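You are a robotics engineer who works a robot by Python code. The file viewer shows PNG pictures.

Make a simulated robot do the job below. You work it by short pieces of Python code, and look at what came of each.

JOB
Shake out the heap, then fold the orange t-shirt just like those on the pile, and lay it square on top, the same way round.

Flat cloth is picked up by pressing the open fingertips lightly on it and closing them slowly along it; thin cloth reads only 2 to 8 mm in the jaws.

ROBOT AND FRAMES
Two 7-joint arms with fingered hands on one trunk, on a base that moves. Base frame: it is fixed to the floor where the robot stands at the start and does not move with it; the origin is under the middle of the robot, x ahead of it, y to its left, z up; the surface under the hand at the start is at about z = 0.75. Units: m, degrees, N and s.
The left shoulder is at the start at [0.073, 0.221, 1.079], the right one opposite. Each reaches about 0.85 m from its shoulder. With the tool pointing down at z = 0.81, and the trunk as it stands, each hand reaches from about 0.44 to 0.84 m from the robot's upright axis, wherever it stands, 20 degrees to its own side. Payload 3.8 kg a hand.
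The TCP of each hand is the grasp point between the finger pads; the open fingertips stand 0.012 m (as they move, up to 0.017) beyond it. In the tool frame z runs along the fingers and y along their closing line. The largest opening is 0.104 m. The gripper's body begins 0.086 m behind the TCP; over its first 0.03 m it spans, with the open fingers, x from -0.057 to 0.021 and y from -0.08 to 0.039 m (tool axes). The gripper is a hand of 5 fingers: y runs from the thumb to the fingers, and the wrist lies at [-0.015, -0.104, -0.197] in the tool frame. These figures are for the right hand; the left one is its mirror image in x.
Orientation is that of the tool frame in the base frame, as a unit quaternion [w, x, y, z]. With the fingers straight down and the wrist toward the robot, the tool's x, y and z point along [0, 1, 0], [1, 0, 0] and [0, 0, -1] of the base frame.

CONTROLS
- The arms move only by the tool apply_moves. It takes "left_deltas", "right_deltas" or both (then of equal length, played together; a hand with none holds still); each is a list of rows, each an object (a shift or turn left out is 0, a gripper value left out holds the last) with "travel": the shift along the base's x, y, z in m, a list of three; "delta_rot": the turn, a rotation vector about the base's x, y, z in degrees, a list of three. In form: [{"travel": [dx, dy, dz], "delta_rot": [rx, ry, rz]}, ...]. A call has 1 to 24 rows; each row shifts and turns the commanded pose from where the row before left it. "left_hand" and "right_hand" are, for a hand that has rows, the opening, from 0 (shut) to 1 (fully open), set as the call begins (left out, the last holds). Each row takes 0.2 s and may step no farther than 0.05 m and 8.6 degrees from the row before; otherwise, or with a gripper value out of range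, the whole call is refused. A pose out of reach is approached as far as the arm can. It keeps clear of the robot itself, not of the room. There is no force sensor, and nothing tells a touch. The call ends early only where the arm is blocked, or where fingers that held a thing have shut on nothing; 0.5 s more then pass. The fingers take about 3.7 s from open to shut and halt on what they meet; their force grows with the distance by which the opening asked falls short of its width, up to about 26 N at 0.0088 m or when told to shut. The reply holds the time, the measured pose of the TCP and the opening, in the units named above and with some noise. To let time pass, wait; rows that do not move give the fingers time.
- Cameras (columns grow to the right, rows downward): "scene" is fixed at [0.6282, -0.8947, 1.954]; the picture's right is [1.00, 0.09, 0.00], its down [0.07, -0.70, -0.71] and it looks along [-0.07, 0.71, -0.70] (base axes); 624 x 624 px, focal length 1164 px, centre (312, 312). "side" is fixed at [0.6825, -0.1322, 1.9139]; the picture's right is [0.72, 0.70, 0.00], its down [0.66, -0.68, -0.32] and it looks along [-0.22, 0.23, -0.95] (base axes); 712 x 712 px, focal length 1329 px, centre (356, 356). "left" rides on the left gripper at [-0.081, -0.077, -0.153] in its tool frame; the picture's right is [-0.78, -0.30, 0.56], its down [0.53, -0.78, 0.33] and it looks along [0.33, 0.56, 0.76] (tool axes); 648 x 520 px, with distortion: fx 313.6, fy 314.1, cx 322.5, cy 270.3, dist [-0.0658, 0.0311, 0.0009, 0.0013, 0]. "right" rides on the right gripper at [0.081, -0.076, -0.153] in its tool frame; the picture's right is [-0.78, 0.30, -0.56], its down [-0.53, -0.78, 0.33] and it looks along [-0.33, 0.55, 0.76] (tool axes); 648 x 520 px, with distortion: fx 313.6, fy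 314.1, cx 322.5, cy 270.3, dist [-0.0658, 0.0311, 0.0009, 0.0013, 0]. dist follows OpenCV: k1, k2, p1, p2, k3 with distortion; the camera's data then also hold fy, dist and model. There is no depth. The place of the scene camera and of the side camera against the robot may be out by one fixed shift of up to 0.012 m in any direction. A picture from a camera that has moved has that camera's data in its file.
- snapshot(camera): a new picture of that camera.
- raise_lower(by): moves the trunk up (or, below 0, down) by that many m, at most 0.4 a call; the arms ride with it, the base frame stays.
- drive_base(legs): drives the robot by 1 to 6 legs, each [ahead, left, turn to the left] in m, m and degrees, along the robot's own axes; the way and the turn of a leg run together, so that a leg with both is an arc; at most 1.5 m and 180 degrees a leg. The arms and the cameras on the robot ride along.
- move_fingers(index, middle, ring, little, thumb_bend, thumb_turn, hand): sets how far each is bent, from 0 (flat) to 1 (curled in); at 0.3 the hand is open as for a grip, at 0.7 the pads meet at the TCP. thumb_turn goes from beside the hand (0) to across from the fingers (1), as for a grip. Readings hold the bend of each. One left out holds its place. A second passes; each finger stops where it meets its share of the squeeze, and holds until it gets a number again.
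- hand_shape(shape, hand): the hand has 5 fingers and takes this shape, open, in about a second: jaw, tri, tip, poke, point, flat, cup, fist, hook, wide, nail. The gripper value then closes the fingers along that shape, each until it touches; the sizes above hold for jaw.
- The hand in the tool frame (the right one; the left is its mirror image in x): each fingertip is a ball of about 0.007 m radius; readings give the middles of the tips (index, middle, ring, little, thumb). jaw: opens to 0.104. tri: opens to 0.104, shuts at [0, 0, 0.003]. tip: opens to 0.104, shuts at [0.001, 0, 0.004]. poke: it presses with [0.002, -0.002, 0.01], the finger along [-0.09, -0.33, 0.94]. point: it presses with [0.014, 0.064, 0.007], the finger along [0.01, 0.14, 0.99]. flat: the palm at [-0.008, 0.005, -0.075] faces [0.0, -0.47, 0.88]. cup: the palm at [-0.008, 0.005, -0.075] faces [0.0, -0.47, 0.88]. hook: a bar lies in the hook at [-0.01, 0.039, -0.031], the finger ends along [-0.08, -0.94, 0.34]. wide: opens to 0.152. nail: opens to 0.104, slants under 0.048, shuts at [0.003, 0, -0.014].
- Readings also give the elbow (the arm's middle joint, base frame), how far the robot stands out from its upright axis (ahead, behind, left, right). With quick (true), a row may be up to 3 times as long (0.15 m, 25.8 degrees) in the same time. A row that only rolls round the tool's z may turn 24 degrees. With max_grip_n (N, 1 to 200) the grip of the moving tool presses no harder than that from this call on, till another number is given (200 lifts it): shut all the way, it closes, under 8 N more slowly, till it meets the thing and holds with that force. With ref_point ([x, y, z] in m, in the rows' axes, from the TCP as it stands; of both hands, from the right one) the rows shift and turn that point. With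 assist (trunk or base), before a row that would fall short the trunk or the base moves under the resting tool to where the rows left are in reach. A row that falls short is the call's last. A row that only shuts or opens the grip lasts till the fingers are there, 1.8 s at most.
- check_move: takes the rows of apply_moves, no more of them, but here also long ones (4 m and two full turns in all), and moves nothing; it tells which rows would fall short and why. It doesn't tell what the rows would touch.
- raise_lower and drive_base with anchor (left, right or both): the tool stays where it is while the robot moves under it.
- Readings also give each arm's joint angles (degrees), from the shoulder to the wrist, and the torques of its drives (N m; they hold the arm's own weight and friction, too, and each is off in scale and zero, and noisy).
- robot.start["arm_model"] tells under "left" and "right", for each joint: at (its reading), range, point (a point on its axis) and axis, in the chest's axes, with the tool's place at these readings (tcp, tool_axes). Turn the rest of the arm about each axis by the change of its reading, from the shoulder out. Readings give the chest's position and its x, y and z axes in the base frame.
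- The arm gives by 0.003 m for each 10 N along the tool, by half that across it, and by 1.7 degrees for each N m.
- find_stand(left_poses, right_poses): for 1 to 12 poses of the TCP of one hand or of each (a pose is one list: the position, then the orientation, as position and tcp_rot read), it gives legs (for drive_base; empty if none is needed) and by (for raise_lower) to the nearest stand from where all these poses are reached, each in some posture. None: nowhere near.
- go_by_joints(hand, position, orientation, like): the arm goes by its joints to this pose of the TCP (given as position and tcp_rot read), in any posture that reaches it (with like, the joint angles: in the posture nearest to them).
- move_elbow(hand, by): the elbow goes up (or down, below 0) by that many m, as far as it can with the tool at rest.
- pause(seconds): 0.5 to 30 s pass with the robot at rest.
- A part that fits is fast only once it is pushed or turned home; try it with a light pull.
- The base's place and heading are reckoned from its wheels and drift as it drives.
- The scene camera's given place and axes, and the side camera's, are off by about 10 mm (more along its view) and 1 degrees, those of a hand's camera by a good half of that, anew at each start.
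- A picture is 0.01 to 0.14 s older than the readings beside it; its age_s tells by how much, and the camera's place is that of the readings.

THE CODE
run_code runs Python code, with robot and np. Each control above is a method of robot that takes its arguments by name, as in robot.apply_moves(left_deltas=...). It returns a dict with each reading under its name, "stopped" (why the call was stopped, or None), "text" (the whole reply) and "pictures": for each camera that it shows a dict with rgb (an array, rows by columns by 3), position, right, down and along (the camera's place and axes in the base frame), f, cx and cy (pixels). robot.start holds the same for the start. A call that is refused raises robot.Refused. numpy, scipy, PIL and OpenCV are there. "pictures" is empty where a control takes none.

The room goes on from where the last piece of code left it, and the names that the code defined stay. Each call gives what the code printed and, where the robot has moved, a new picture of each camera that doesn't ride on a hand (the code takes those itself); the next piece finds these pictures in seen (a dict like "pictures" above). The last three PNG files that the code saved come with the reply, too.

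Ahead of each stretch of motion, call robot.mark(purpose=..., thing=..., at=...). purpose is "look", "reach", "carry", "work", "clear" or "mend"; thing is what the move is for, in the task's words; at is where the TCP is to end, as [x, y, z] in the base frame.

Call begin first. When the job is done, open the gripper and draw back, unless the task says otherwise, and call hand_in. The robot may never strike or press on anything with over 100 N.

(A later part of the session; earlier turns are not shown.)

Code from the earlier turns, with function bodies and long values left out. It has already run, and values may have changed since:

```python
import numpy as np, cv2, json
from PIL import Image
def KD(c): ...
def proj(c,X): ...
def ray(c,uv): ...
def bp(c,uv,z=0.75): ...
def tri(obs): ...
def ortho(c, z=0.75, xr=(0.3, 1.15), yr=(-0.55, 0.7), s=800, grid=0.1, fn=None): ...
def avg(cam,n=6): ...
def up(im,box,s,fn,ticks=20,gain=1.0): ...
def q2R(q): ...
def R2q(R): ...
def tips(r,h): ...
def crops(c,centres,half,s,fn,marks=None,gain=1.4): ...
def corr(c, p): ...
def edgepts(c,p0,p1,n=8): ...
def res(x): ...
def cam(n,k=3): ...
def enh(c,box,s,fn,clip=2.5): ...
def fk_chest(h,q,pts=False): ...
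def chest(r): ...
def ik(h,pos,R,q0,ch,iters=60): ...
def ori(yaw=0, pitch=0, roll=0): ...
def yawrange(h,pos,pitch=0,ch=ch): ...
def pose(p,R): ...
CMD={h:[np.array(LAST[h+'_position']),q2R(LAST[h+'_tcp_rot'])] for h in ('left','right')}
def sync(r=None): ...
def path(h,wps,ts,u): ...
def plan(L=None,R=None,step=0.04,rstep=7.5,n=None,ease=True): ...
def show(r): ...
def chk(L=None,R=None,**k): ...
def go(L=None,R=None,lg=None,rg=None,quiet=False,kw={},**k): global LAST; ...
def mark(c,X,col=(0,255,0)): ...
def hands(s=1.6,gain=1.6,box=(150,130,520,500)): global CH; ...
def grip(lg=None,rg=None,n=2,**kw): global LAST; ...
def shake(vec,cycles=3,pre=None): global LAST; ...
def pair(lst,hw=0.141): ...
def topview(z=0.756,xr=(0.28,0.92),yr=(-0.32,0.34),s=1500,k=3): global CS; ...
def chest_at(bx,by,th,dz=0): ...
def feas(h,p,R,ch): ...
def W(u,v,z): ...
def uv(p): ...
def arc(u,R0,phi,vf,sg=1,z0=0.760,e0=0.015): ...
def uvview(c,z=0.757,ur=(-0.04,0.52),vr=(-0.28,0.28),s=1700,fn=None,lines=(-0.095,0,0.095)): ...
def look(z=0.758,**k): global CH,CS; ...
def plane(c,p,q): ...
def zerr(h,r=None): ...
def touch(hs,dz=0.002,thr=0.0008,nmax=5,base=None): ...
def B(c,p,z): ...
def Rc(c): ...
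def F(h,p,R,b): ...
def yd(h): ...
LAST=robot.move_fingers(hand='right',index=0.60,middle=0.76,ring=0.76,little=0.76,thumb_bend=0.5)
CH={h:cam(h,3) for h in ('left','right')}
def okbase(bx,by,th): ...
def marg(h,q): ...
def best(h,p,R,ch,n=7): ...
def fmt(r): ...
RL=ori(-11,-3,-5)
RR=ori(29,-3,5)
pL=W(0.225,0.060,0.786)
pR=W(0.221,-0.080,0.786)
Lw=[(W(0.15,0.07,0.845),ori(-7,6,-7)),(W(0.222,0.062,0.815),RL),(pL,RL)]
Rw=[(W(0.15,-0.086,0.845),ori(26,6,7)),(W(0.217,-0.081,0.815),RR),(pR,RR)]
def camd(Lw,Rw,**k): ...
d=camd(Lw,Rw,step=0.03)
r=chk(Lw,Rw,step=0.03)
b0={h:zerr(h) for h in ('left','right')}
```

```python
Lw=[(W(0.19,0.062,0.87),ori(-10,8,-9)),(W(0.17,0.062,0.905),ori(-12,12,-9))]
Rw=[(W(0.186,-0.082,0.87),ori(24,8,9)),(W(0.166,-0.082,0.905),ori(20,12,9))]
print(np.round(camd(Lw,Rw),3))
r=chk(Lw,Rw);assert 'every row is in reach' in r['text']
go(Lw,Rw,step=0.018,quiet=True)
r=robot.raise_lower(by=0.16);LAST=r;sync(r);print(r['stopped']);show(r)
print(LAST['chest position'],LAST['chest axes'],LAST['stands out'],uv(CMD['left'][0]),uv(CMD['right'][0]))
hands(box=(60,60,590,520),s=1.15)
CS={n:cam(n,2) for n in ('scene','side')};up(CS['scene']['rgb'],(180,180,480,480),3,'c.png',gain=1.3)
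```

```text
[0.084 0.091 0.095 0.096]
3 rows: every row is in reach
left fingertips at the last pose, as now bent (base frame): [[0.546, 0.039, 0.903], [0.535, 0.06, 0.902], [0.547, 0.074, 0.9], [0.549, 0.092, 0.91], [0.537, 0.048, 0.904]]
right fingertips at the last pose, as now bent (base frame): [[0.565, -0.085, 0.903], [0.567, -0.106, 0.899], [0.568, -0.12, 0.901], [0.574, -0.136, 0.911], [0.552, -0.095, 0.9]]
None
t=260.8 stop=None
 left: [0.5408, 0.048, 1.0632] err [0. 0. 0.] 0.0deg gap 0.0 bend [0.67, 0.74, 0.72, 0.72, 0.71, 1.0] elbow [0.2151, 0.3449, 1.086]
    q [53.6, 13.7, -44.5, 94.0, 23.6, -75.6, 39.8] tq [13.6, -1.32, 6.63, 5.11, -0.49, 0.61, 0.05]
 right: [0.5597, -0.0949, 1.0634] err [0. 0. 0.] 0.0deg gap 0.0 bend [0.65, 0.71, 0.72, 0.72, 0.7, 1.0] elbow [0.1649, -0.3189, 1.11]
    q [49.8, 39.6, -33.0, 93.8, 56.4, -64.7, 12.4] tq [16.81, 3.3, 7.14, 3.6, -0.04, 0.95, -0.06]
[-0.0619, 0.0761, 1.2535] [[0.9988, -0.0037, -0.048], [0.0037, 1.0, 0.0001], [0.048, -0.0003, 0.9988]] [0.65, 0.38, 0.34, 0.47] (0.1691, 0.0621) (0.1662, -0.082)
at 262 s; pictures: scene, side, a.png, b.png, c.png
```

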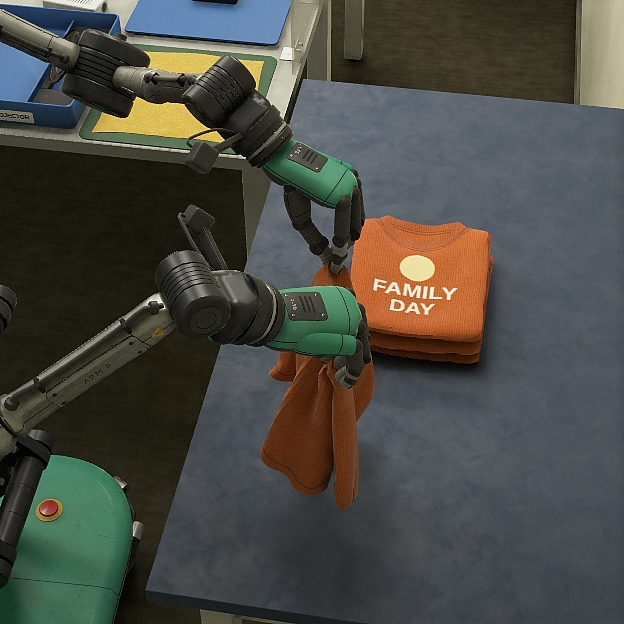

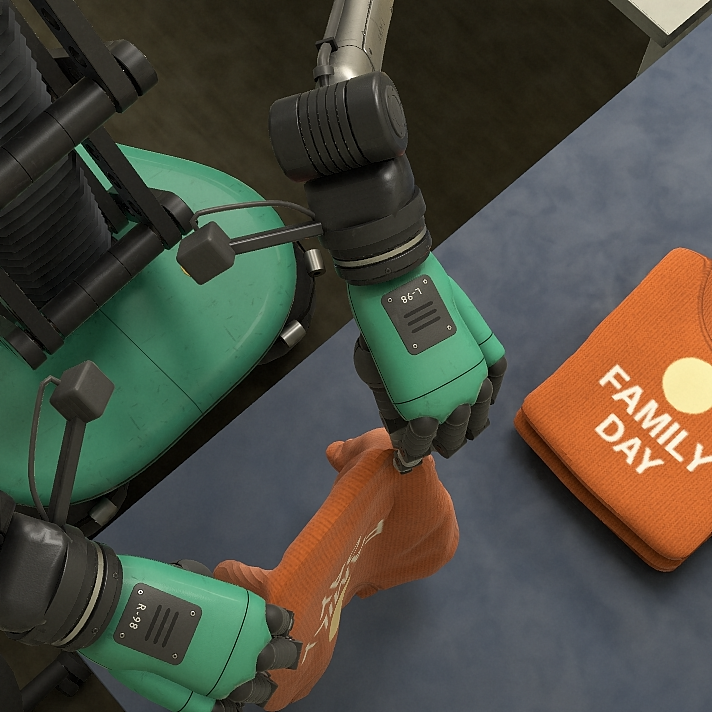

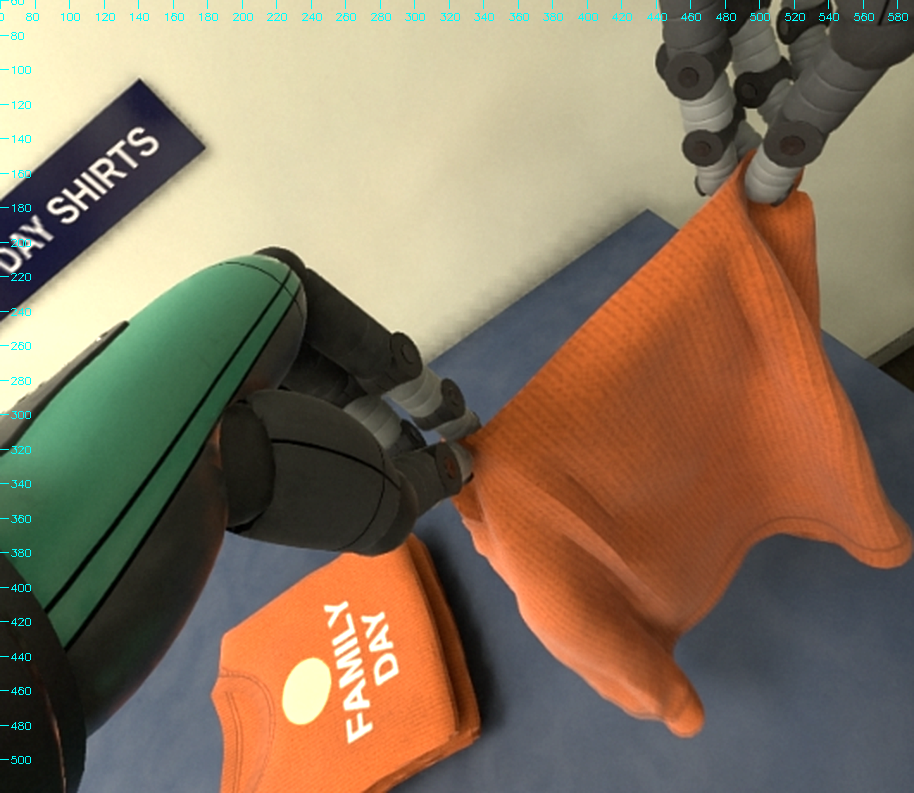

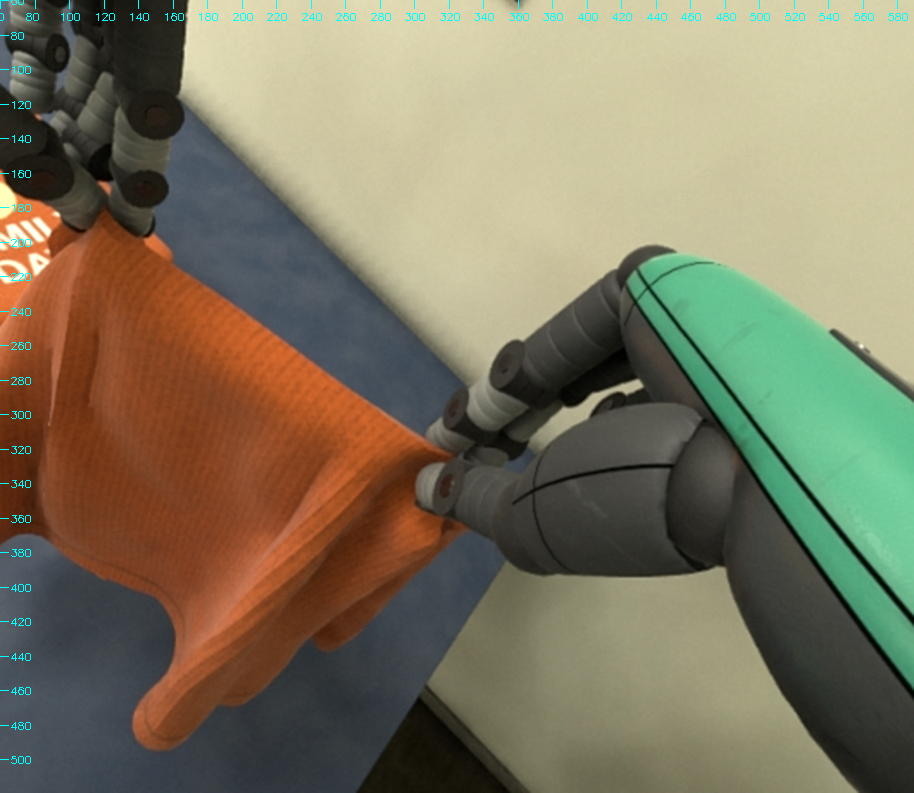

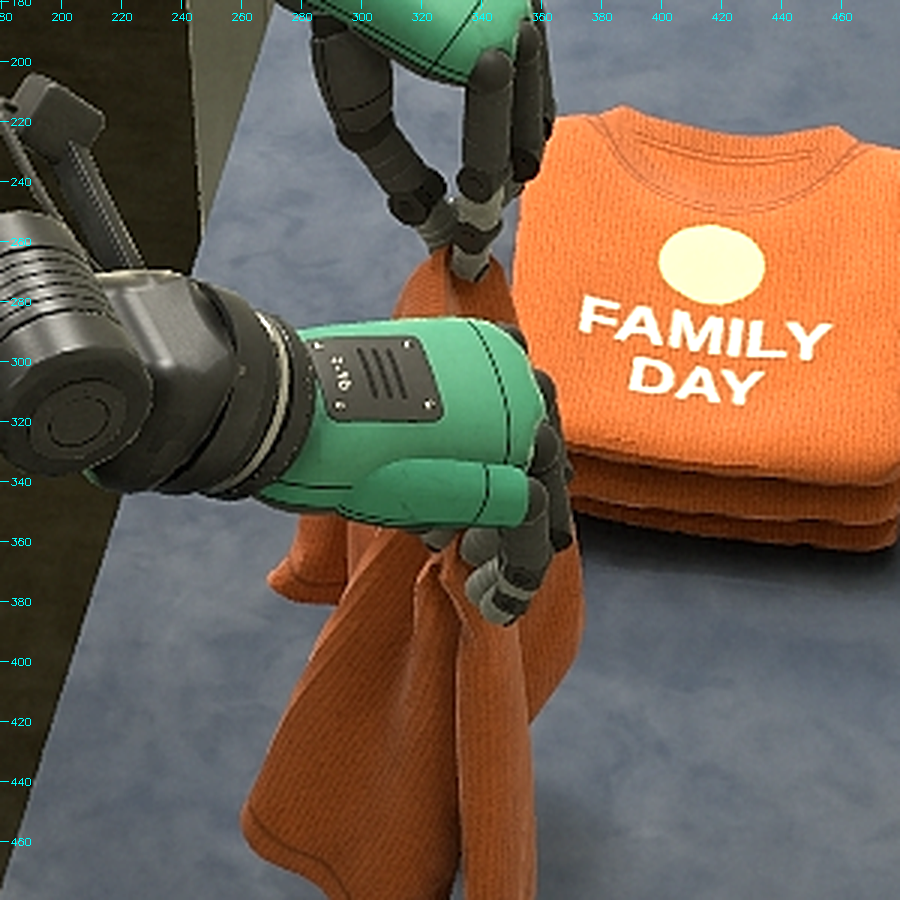

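```python
up(CS['scene']['rgb'],(230,330,410,530),4.6,'a.png',gain=1.4)
up(CS['side']['rgb'],(190,400,490,712),3,'b.png',gain=1.3)
up(CH['left']['rgb'],(300,140,648,520),2.5,'c.png',gain=1.5)
for nm,obs in (('hemL',[(CS['scene'],(270,373)),(CS['side'],(330,447)),(CH['left'],(458,485))]),('hemR',[(CS['scene'],(261,453)),(CS['side'],(215,568)),(CH['left'],(587,380)),(CH['right'],(140,488))])):
    q=tri(obs);print(nm,uv(q[0]),round(q[0][2],3),q[1])
print(np.round(B(CS['scene'],(343,508),0.83),3),uv(B(CS['scene'],(343,508),0.83)),uv(B(CS['scene'],(343,508),0.85)))
```

```text
hemL (0.0962, 0.0762) 0.861 [0.0006, 0.0009, 0.0014]
hemR (0.0823, -0.0575) 0.877 [0.0026, 0.0001, 0.0052, 0.0069]
[ 0.572 -0.12   0.83 ] (0.1749, -0.109) (0.1737, -0.1229)
at 262 s; pictures: a.png, b.png, c.png
```

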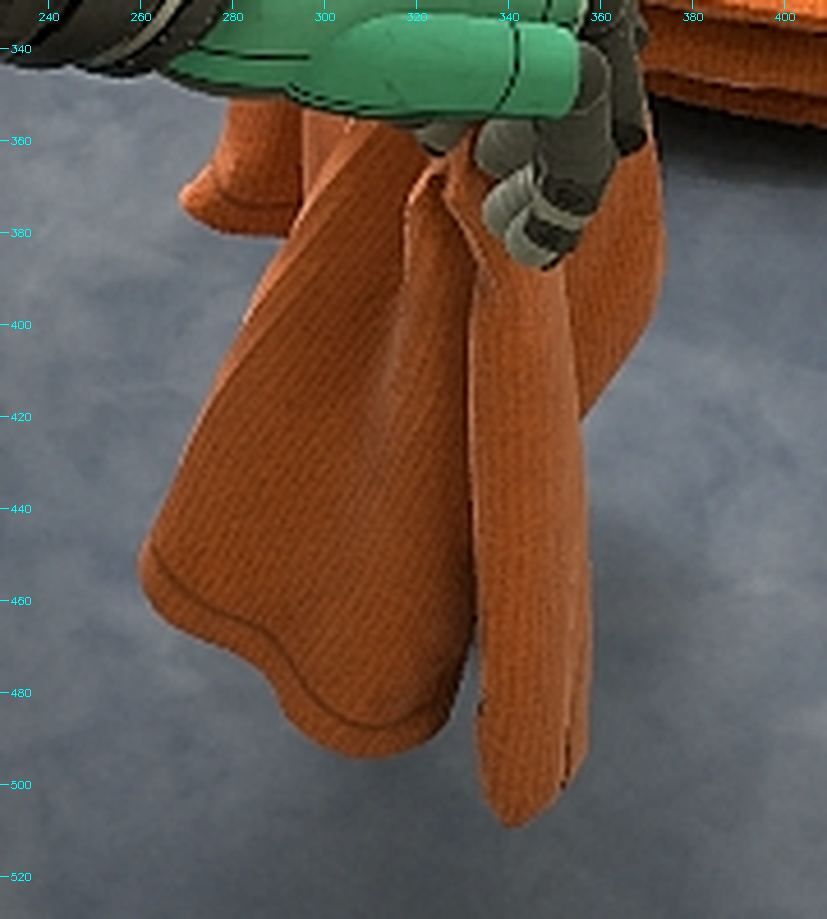

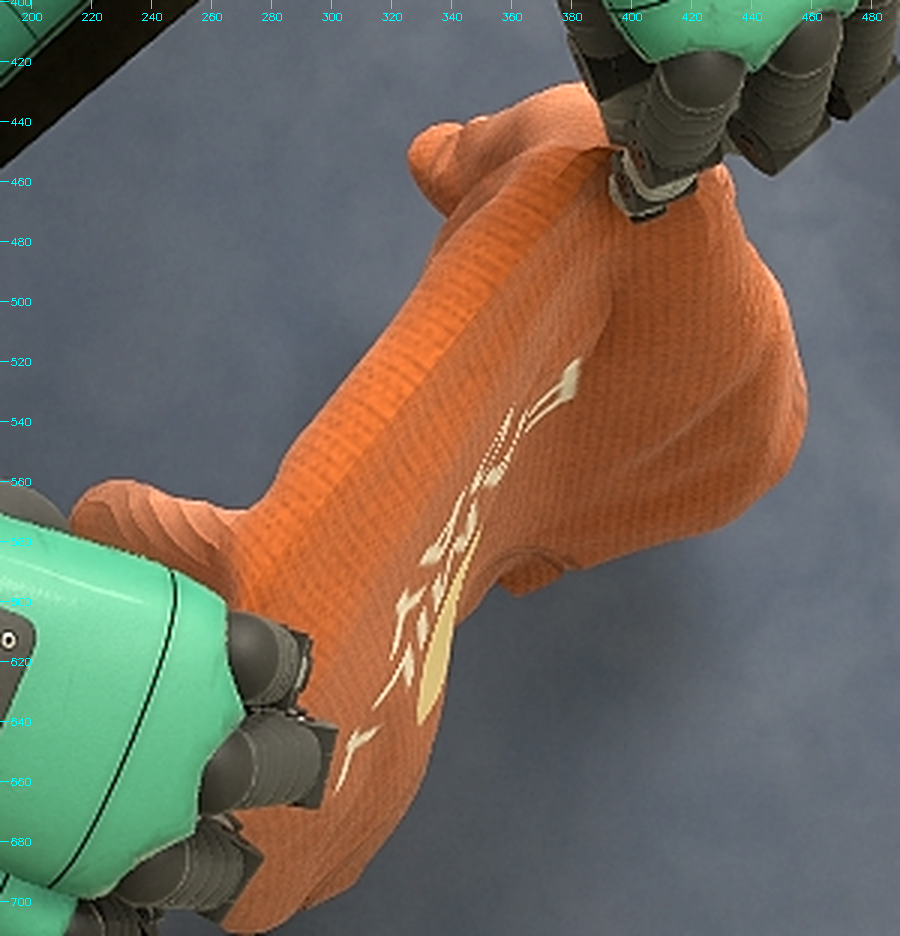

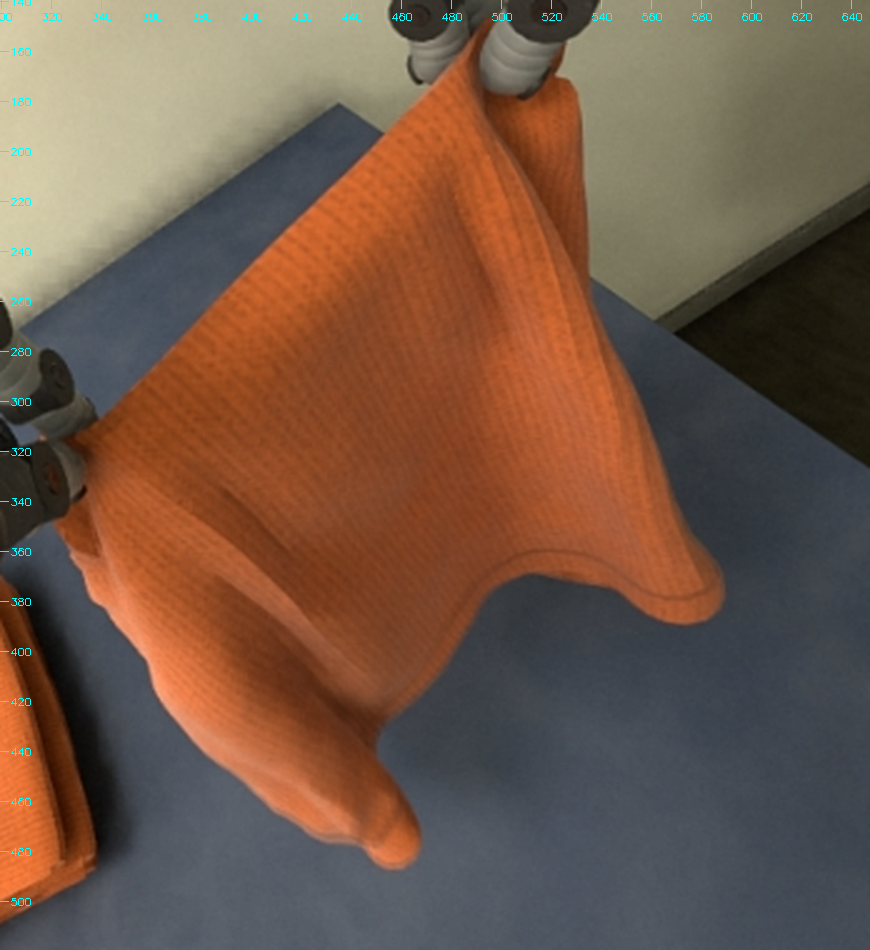

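```python
def pair(x,y,z,ax,p,offL=20,offR=20,ro=8,hs=0.072):
    a=np.radians(ax);v=np.array([-np.sin(a),np.cos(a),0]);m=np.array([x,y,z])
    return (m+hs*v,ori(ax-offL,p,-ro)),(m-hs*v,ori(ax+offR,p,ro))
def split(ws): return [w[0] for w in ws],[w[1] for w in ws]
print(np.linalg.norm(CMD['left'][0]-CMD['right'][0]))
for pt,oR in ((-22,24),(-15,35),(-10,45)):
    ws=[pair(0.42,-0.015,1.025,2,pt*0.3,22,oR*0.8),pair(0.29,-0.01,1.005,-2,pt,22,oR),pair(0.285,-0.01,0.92,-3,pt,22,oR),pair(0.30,-0.01,0.85,-3,pt,22,oR),pair(0.335,-0.01,0.805,-3,pt,22,oR),pair(0.38,-0.012,0.79,-3,pt,22,oR),pair(0.53,-0.015,0.79,-2,-12,22,24)]
    Lw,Rw=split(ws);print(pt,oR,camd(Lw,Rw).min().round(3))
    o=plan(Lw,Rw,n=24);r=robot.check_move(**{h+'_deltas':v[0] for h,v in o.items()});print(r['text'][:500].split('left fingertips')[0])
```

```text
0.14414458019641252
-22 24 0.043
every row is in reach

-15 35 0.068
every row is in reach

-10 45 0.068
every row is in reach
at 262 s; pictures: scene, side
```

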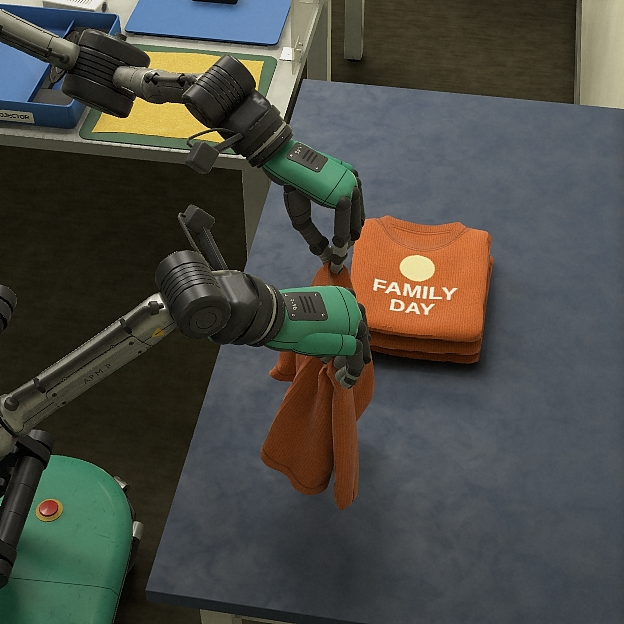

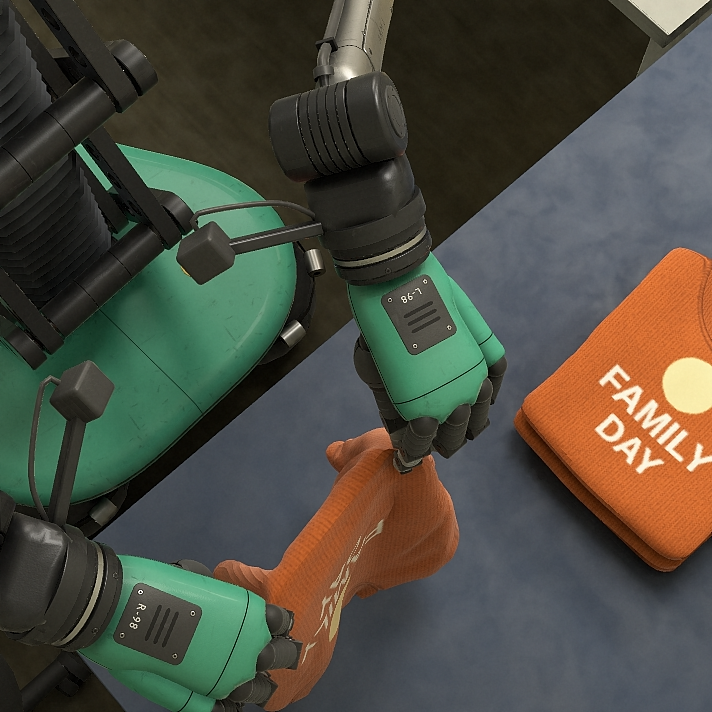

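```python
pt,oL,oR=-12,25,31
ws=[pair(0.42,-0.015,1.025,2,-2,23,24),pair(0.29,-0.01,1.005,-2,pt,oL,oR),pair(0.283,-0.01,0.92,-3,pt,oL,oR),pair(0.295,-0.01,0.85,-3,pt,oL,oR),pair(0.33,-0.01,0.805,-3,pt,oL,oR),pair(0.375,-0.012,0.788,-3,pt,24,28),pair(0.42,-0.012,0.786,-3,pt,24,26)]
Lw,Rw=split(ws);print(camd(Lw,Rw).min().round(3))
o=plan(Lw,Rw,n=24);r=robot.check_move(**{h+'_deltas':v[0] for h,v in o.items()});assert 'every row is in reach' in r['text'],r['text']
robot.mark(purpose='mend',thing='folded orange t-shirt: draw its flared ends flat over the table edge',at=[0.63,-0.085,0.785])
go(Lw,Rw,step=0.022)
hands(box=(0,60,648,520),s=0.95)
CS={n:cam(n,2) for n in ('scene','side')};up(CS['scene']['rgb'],(60,360,330,624),3.3,'c.png',gain=1.4)
```

```text
0.072
t=269.9 stop=None
 left: [0.4238, 0.0605, 0.7882] err [0.  0.6 2.2] 0.2deg gap 0.0 bend [0.66, 0.74, 0.72, 0.72, 0.72, 1.0] elbow [0.152, 0.354, 1.023]
    q [36.4, 16.1, -54.6, 80.7, 33.4, -64.3, 24.0] tq [10.73, -0.78, 5.43, 5.59, -0.39, 0.48, 0.01]
 right: [0.4149, -0.083, 0.7885] err [-1.3  0.9  2.5] 0.1deg gap 0.0 bend [0.65, 0.72, 0.72, 0.72, 0.7, 1.0] elbow [0.0942, -0.314, 1.043]
    q [27.2, 39.3, -44.2, 92.7, 46.4, -59.8, 14.5] tq [12.34, 3.77, 6.16, 4.59, -0.23, 0.73, -0.08]
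at 271 s; pictures: scene, side, a.png, b.png, c.png
```

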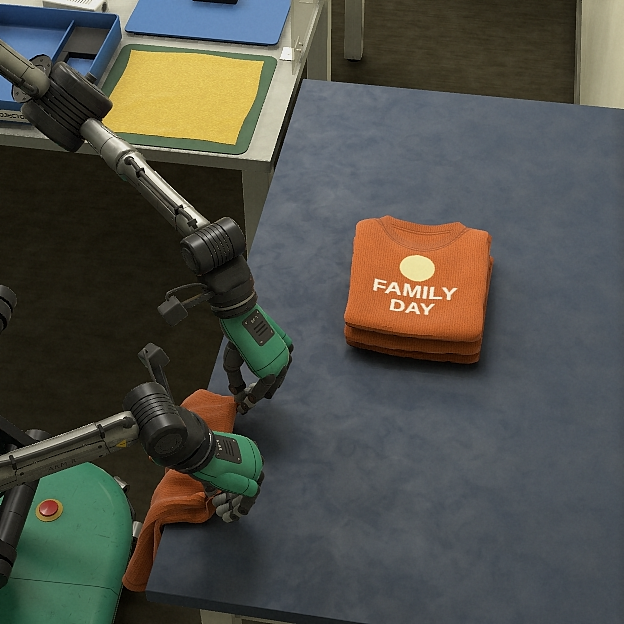

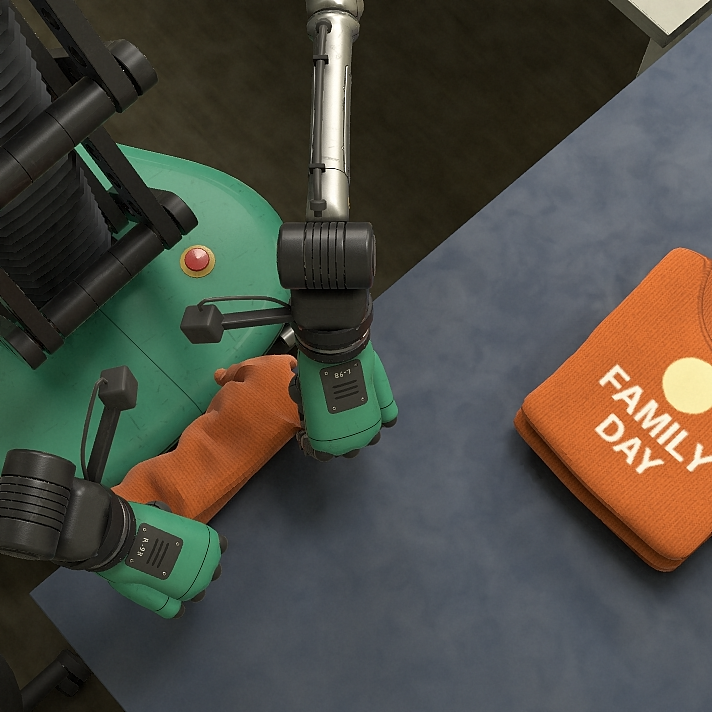

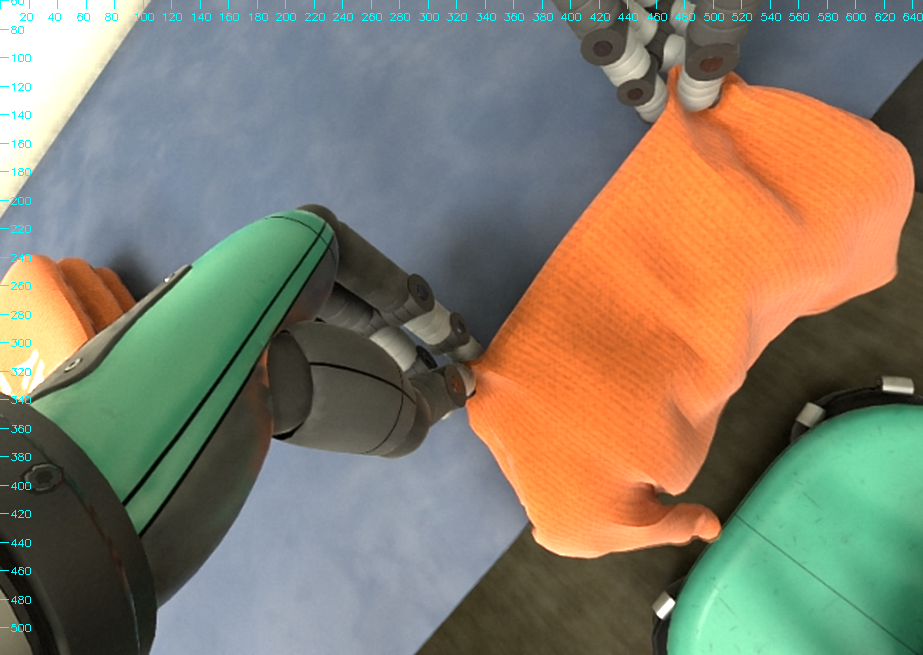

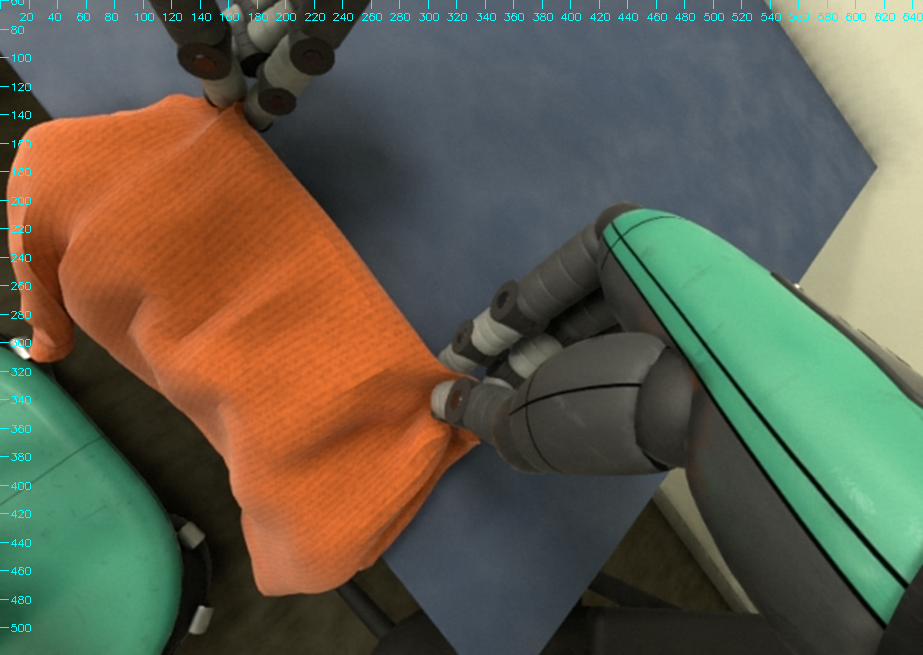

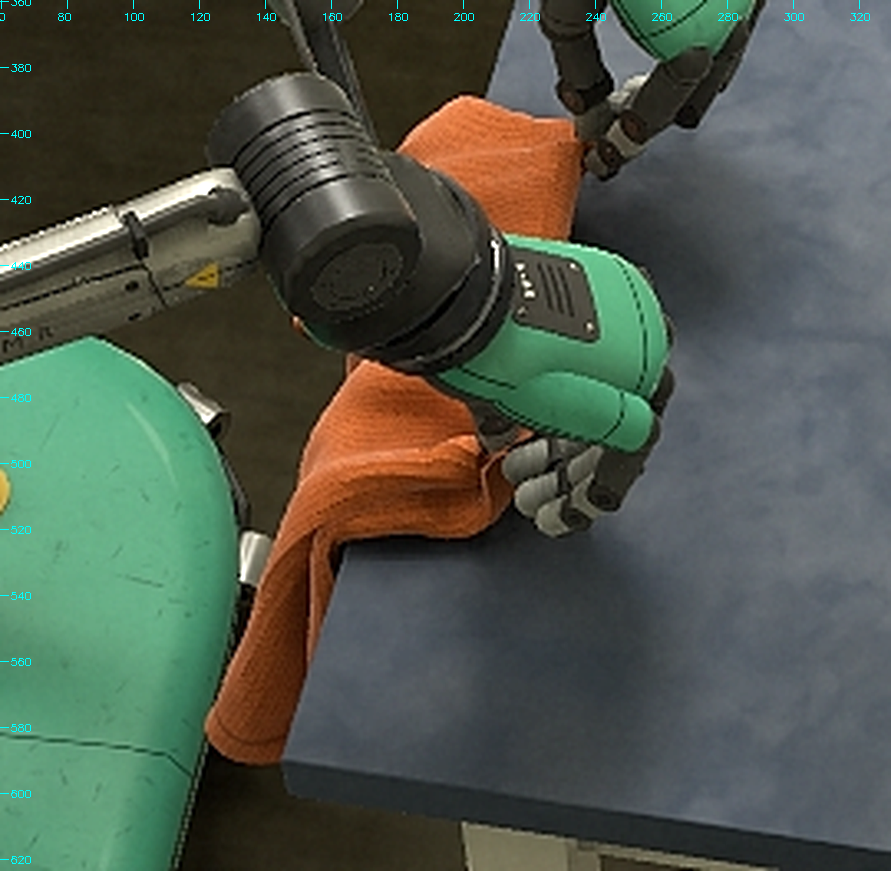

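```python
Lw,Rw=split([pair(0.53,-0.014,0.782,-3,-10,23,24)])
r=chk(Lw,Rw);assert 'every row is in reach' in r['text']
go(Lw,Rw,step=0.015,quiet=True)
r=robot.drive_base(legs=[[0.12,0.004,0]]);LAST=r;sync(r);print(r['stopped'],r['robot x, y, heading'],r['stands out']);show(r)
def tv(z=0.768,xr=(0.34,0.72),yr=(-0.2,0.18),s=2450):
    global CS,CH
    CS={n:cam(n,3) for n in ('scene','side')};CH={h:cam(h,2) for h in ('left','right')}
    ortho(CS['scene'],z,xr,yr,s=s,grid=0.02,fn='a.png');ortho(CS['side'],z,xr,yr,s=s,grid=0.02,fn='b.png')
    Image.fromarray(np.clip(np.hstack([CH['left']['rgb'],CH['right']['rgb']])*1.2,0,255).astype(np.uint8)).save('c.png')
tv()
```

```text
3 rows: every row is in reach
left fingertips at the last pose, as now bent (base frame): [[0.535, 0.048, 0.779], [0.531, 0.071, 0.784], [0.544, 0.083, 0.779], [0.554, 0.098, 0.79], [0.53, 0.059, 0.784]]
right fingertips at the last pose, as now bent (base frame): [[0.529, -0.076, 0.778], [0.527, -0.097, 0.779], [0.534, -0.111, 0.78], [0.543, -0.126, 0.79], [0.517, -0.085, 0.782]]
None [0.0743, 0.0792, -0.1] [0.65, 0.37, 0.34, 0.4]
t=275.0 stop=None
 left: [0.6509, 0.062, 0.7848] err [0. 0. 0.] 0.0deg gap 0.0 bend [0.66, 0.74, 0.72, 0.72, 0.72, 1.0] elbow [0.3282, 0.2841, 1.0729]
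    q [51.4, 1.4, -51.8, 43.2, 41.9, -52.4, 7.6] tq [13.66, -1.23, 3.78, 5.14, -0.23, 0.48, 0.0]
 right: [0.6426, -0.0811, 0.7845] err [0. 0. 0.] 0.0deg gap 0.0 bend [0.64, 0.72, 0.72, 0.72, 0.7, 1.0] elbow [0.285, -0.2441, 1.0539]
    q [42.3, 24.5, -44.2, 62.1, 50.1, -55.8, 0.8] tq [16.09, 1.91, 5.06, 4.68, -0.04, 0.7, -0.03]
at 275 s; pictures: scene, side, a.png, b.png, c.png
```

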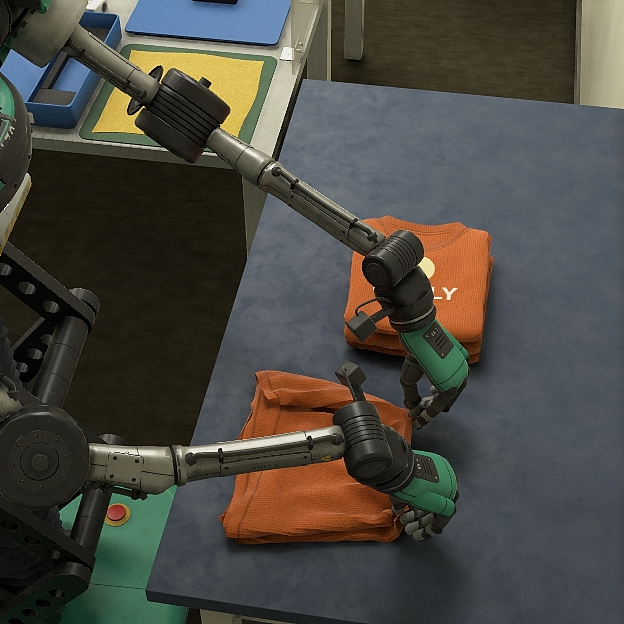

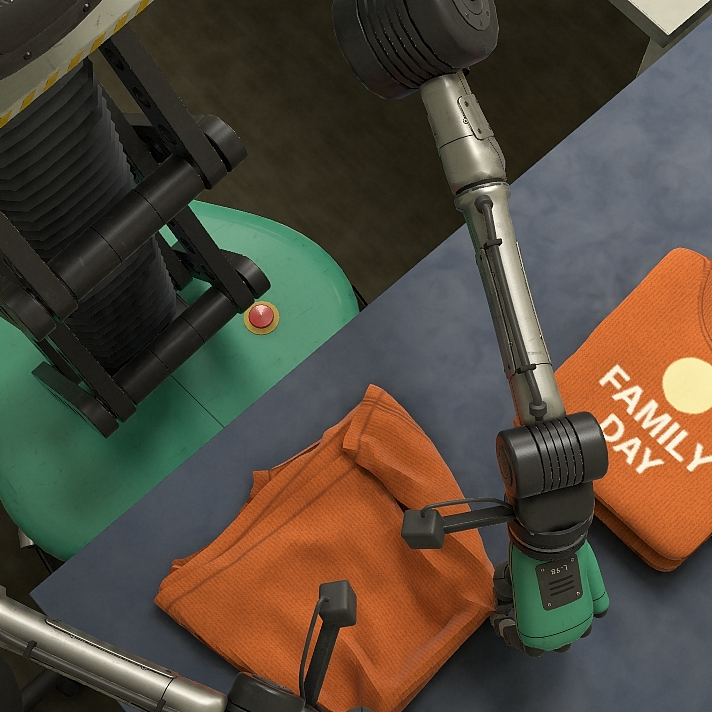

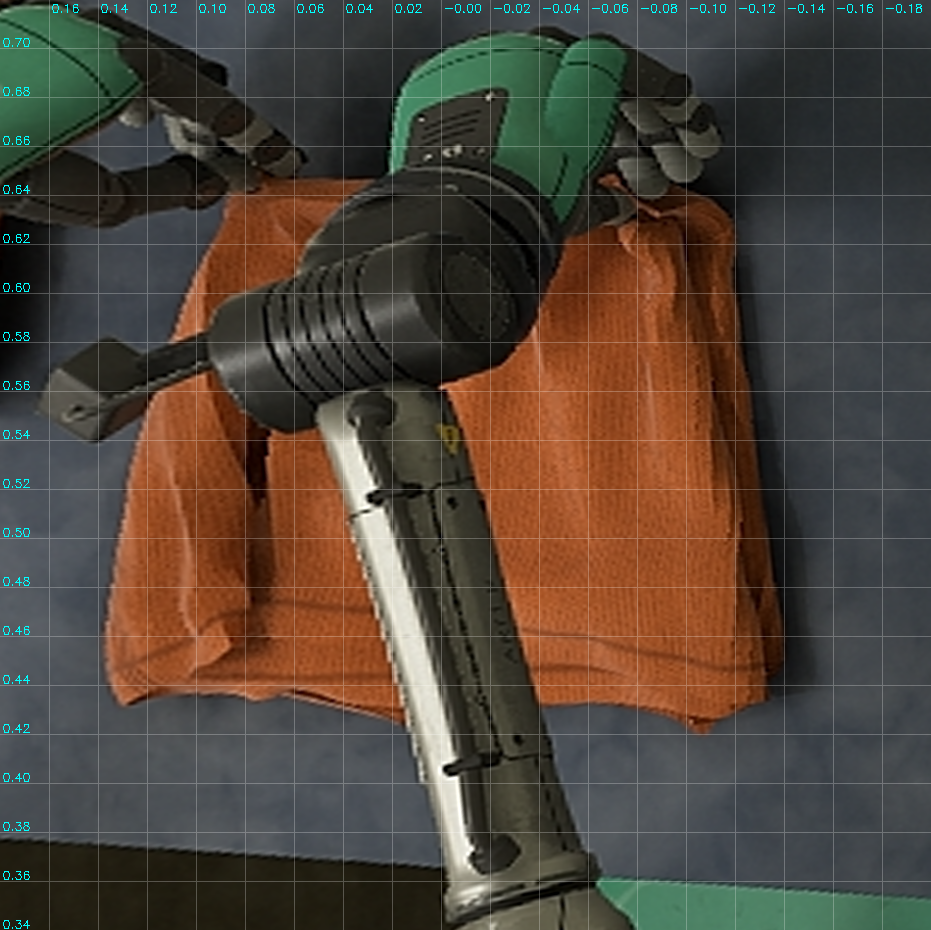

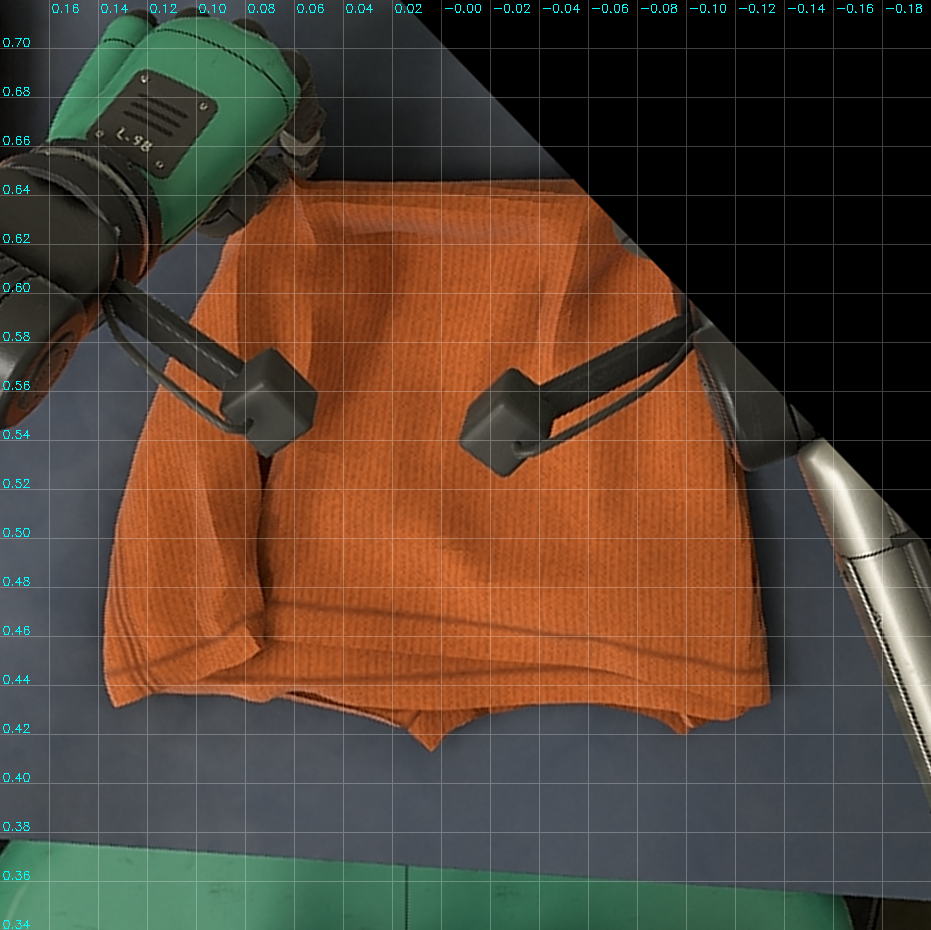

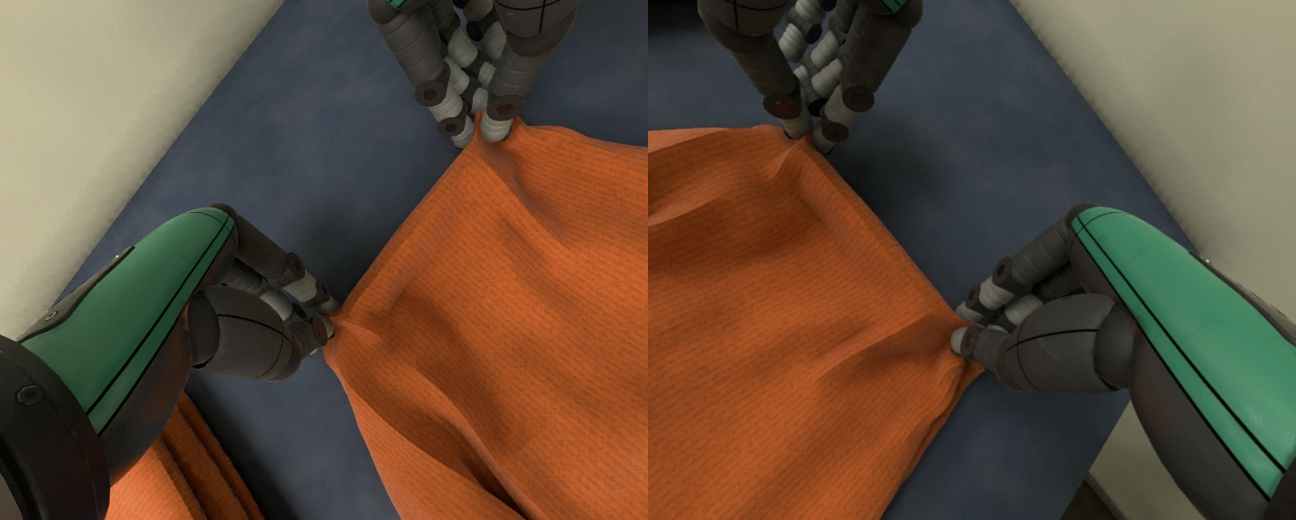

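```python
pl,pr=CMD['left'][0].copy(),CMD['right'][0].copy()
robot.mark(purpose='mend',thing='orange t-shirt: let go of the fold',at=[0.55,-0.12,0.87])
grip(0.33,0.33,n=4)
Lw=[(pl+[0.003,0,0.025],None)];Rw=[(pr+[0.003,0,0.025],None)]
go(Lw,Rw,n=2,quiet=True)
hands(box=(100,100,560,520),s=1.2)
```

```text
t=276.6 stop=None
 left: [0.6516, 0.0627, 0.784] err [ 0.7  0.7 -0.8] 0.1deg gap 0.0347 bend [0.57, 0.57, 0.57, 0.57, 0.56, 1.0] elbow [0.328, 0.2849, 1.0729]
    q [51.3, 1.5, -51.9, 43.2, 41.9, -52.4, 7.6] tq [14.11, -2.8, 3.88, 5.26, -0.02, 0.52, 0.0]
 right: [0.6433, -0.0813, 0.7839] err [ 0.7 -0.2 -0.6] 0.2deg gap 0.0347 bend [0.57, 0.57, 0.57, 0.57, 0.57, 1.0] elbow [0.285, -0.2441, 1.0539]
    q [42.3, 24.6, -44.2, 62.1, 50.1, -55.8, 0.8] tq [16.44, 0.79, 4.87, 4.6, 0.17, 0.7, -0.06]
at 277 s; pictures: scene, side, a.png, b.png
```

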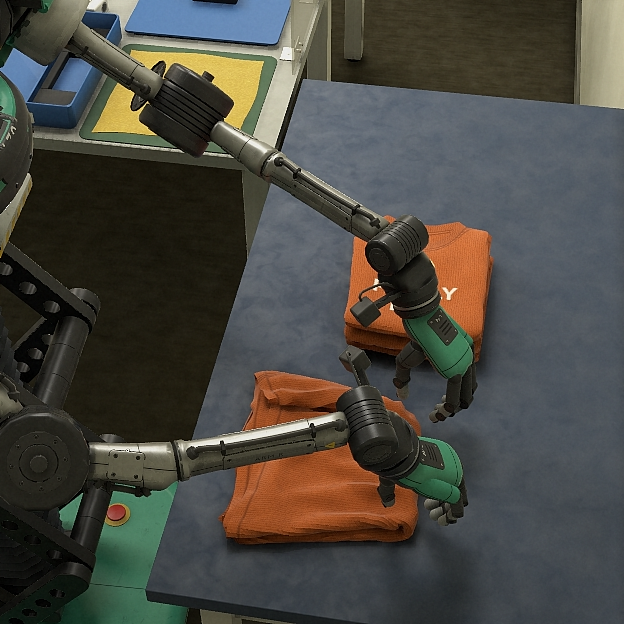

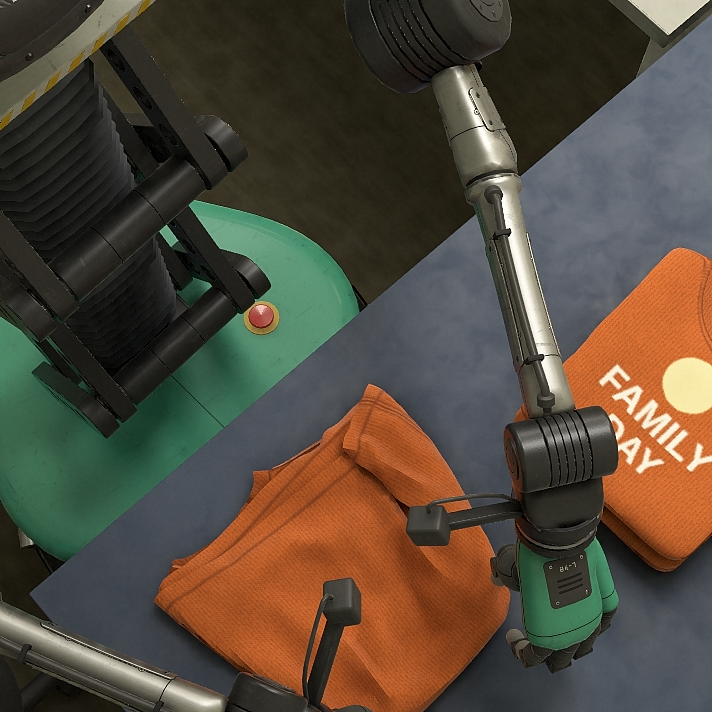

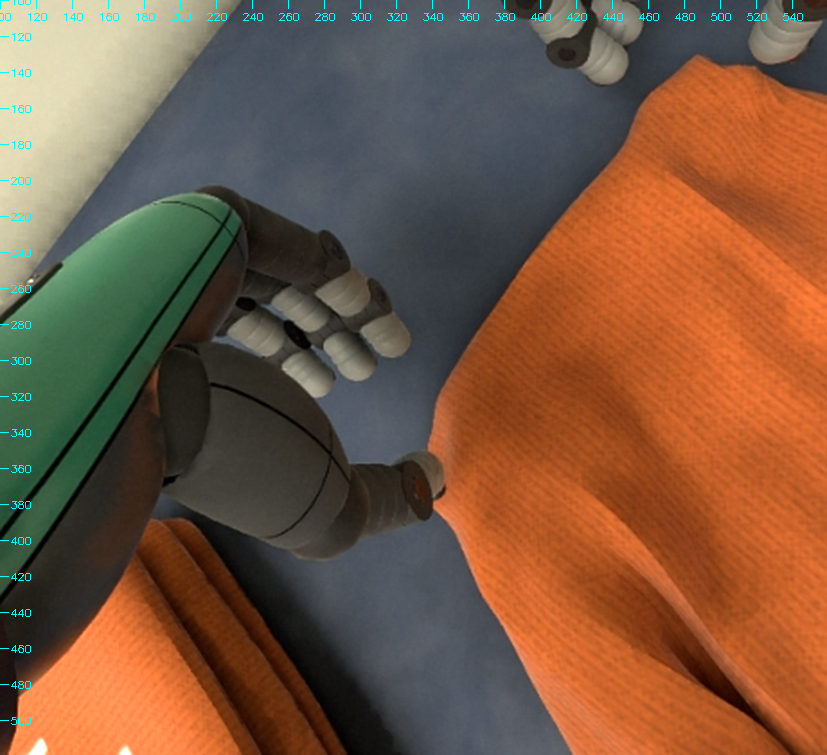

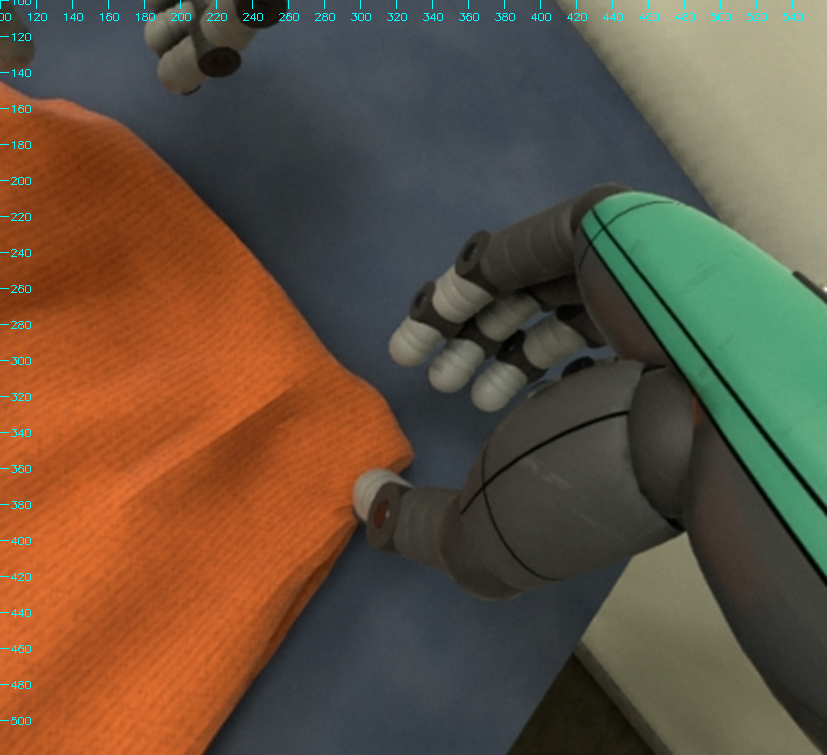

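```python
P=lambda *a:np.array(a,float)
Lw=[(P(0.58,0.09,0.84),ori(-18,5,-6)),(P(0.46,0.125,0.84),ori(-12,22,-5)),(P(0.415,0.135,0.815),ori(-10,28,-5))]
Rw=[(P(0.57,-0.10,0.84),ori(18,5,6)),(P(0.46,-0.12,0.84),ori(14,22,5)),(P(0.415,-0.125,0.815),ori(12,28,5))]
r=chk(Lw,Rw);assert 'every row is in reach' in r['text']
robot.mark(purpose='mend',thing='hem corners of the orange t-shirt',at=[0.44,-0.12,0.775])
go(Lw,Rw,step=0.028)
tv()
```

```text
7 rows: every row is in reach
left fingertips at the last pose, as now bent (base frame): [[0.437, 0.125, 0.822], [0.441, 0.141, 0.821], [0.443, 0.157, 0.824], [0.442, 0.174, 0.835], [0.394, 0.138, 0.799]]
right fingertips at the last pose, as now bent (base frame): [[0.437, -0.114, 0.823], [0.441, -0.131, 0.821], [0.444, -0.148, 0.824], [0.443, -0.163, 0.834], [0.395, -0.129, 0.8]]
t=280.1 stop=None
 left: [0.4158, 0.1353, 0.814] err [ 0.8  0.3 -1. ] 0.2deg gap 0.0347 bend [0.57, 0.57, 0.57, 0.57, 0.56, 1.0] elbow [0.046, 0.4559, 1.0079]
    q [-13.7, 36.1, -46.0, 120.6, -49.3, -41.7, 76.7] tq [1.8, 1.05, 2.22, 6.69, -0.63, 0.19, -0.03]
 right: [0.4155, -0.1254, 0.8138] err [ 0.5 -0.4 -1.2] 0.3deg gap 0.0349 bend [0.57, 0.57, 0.57, 0.57, 0.57, 1.0] elbow [-0.045, -0.3059, 1.0541]
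    q [-39.3, 35.1, -6.0, 122.6, -11.4, -11.2, 40.1] tq [1.52, 3.1, 3.09, 6.55, -0.06, 0.91, -0.04]
at 280 s; pictures: scene, side, a.png, b.png, c.png
```

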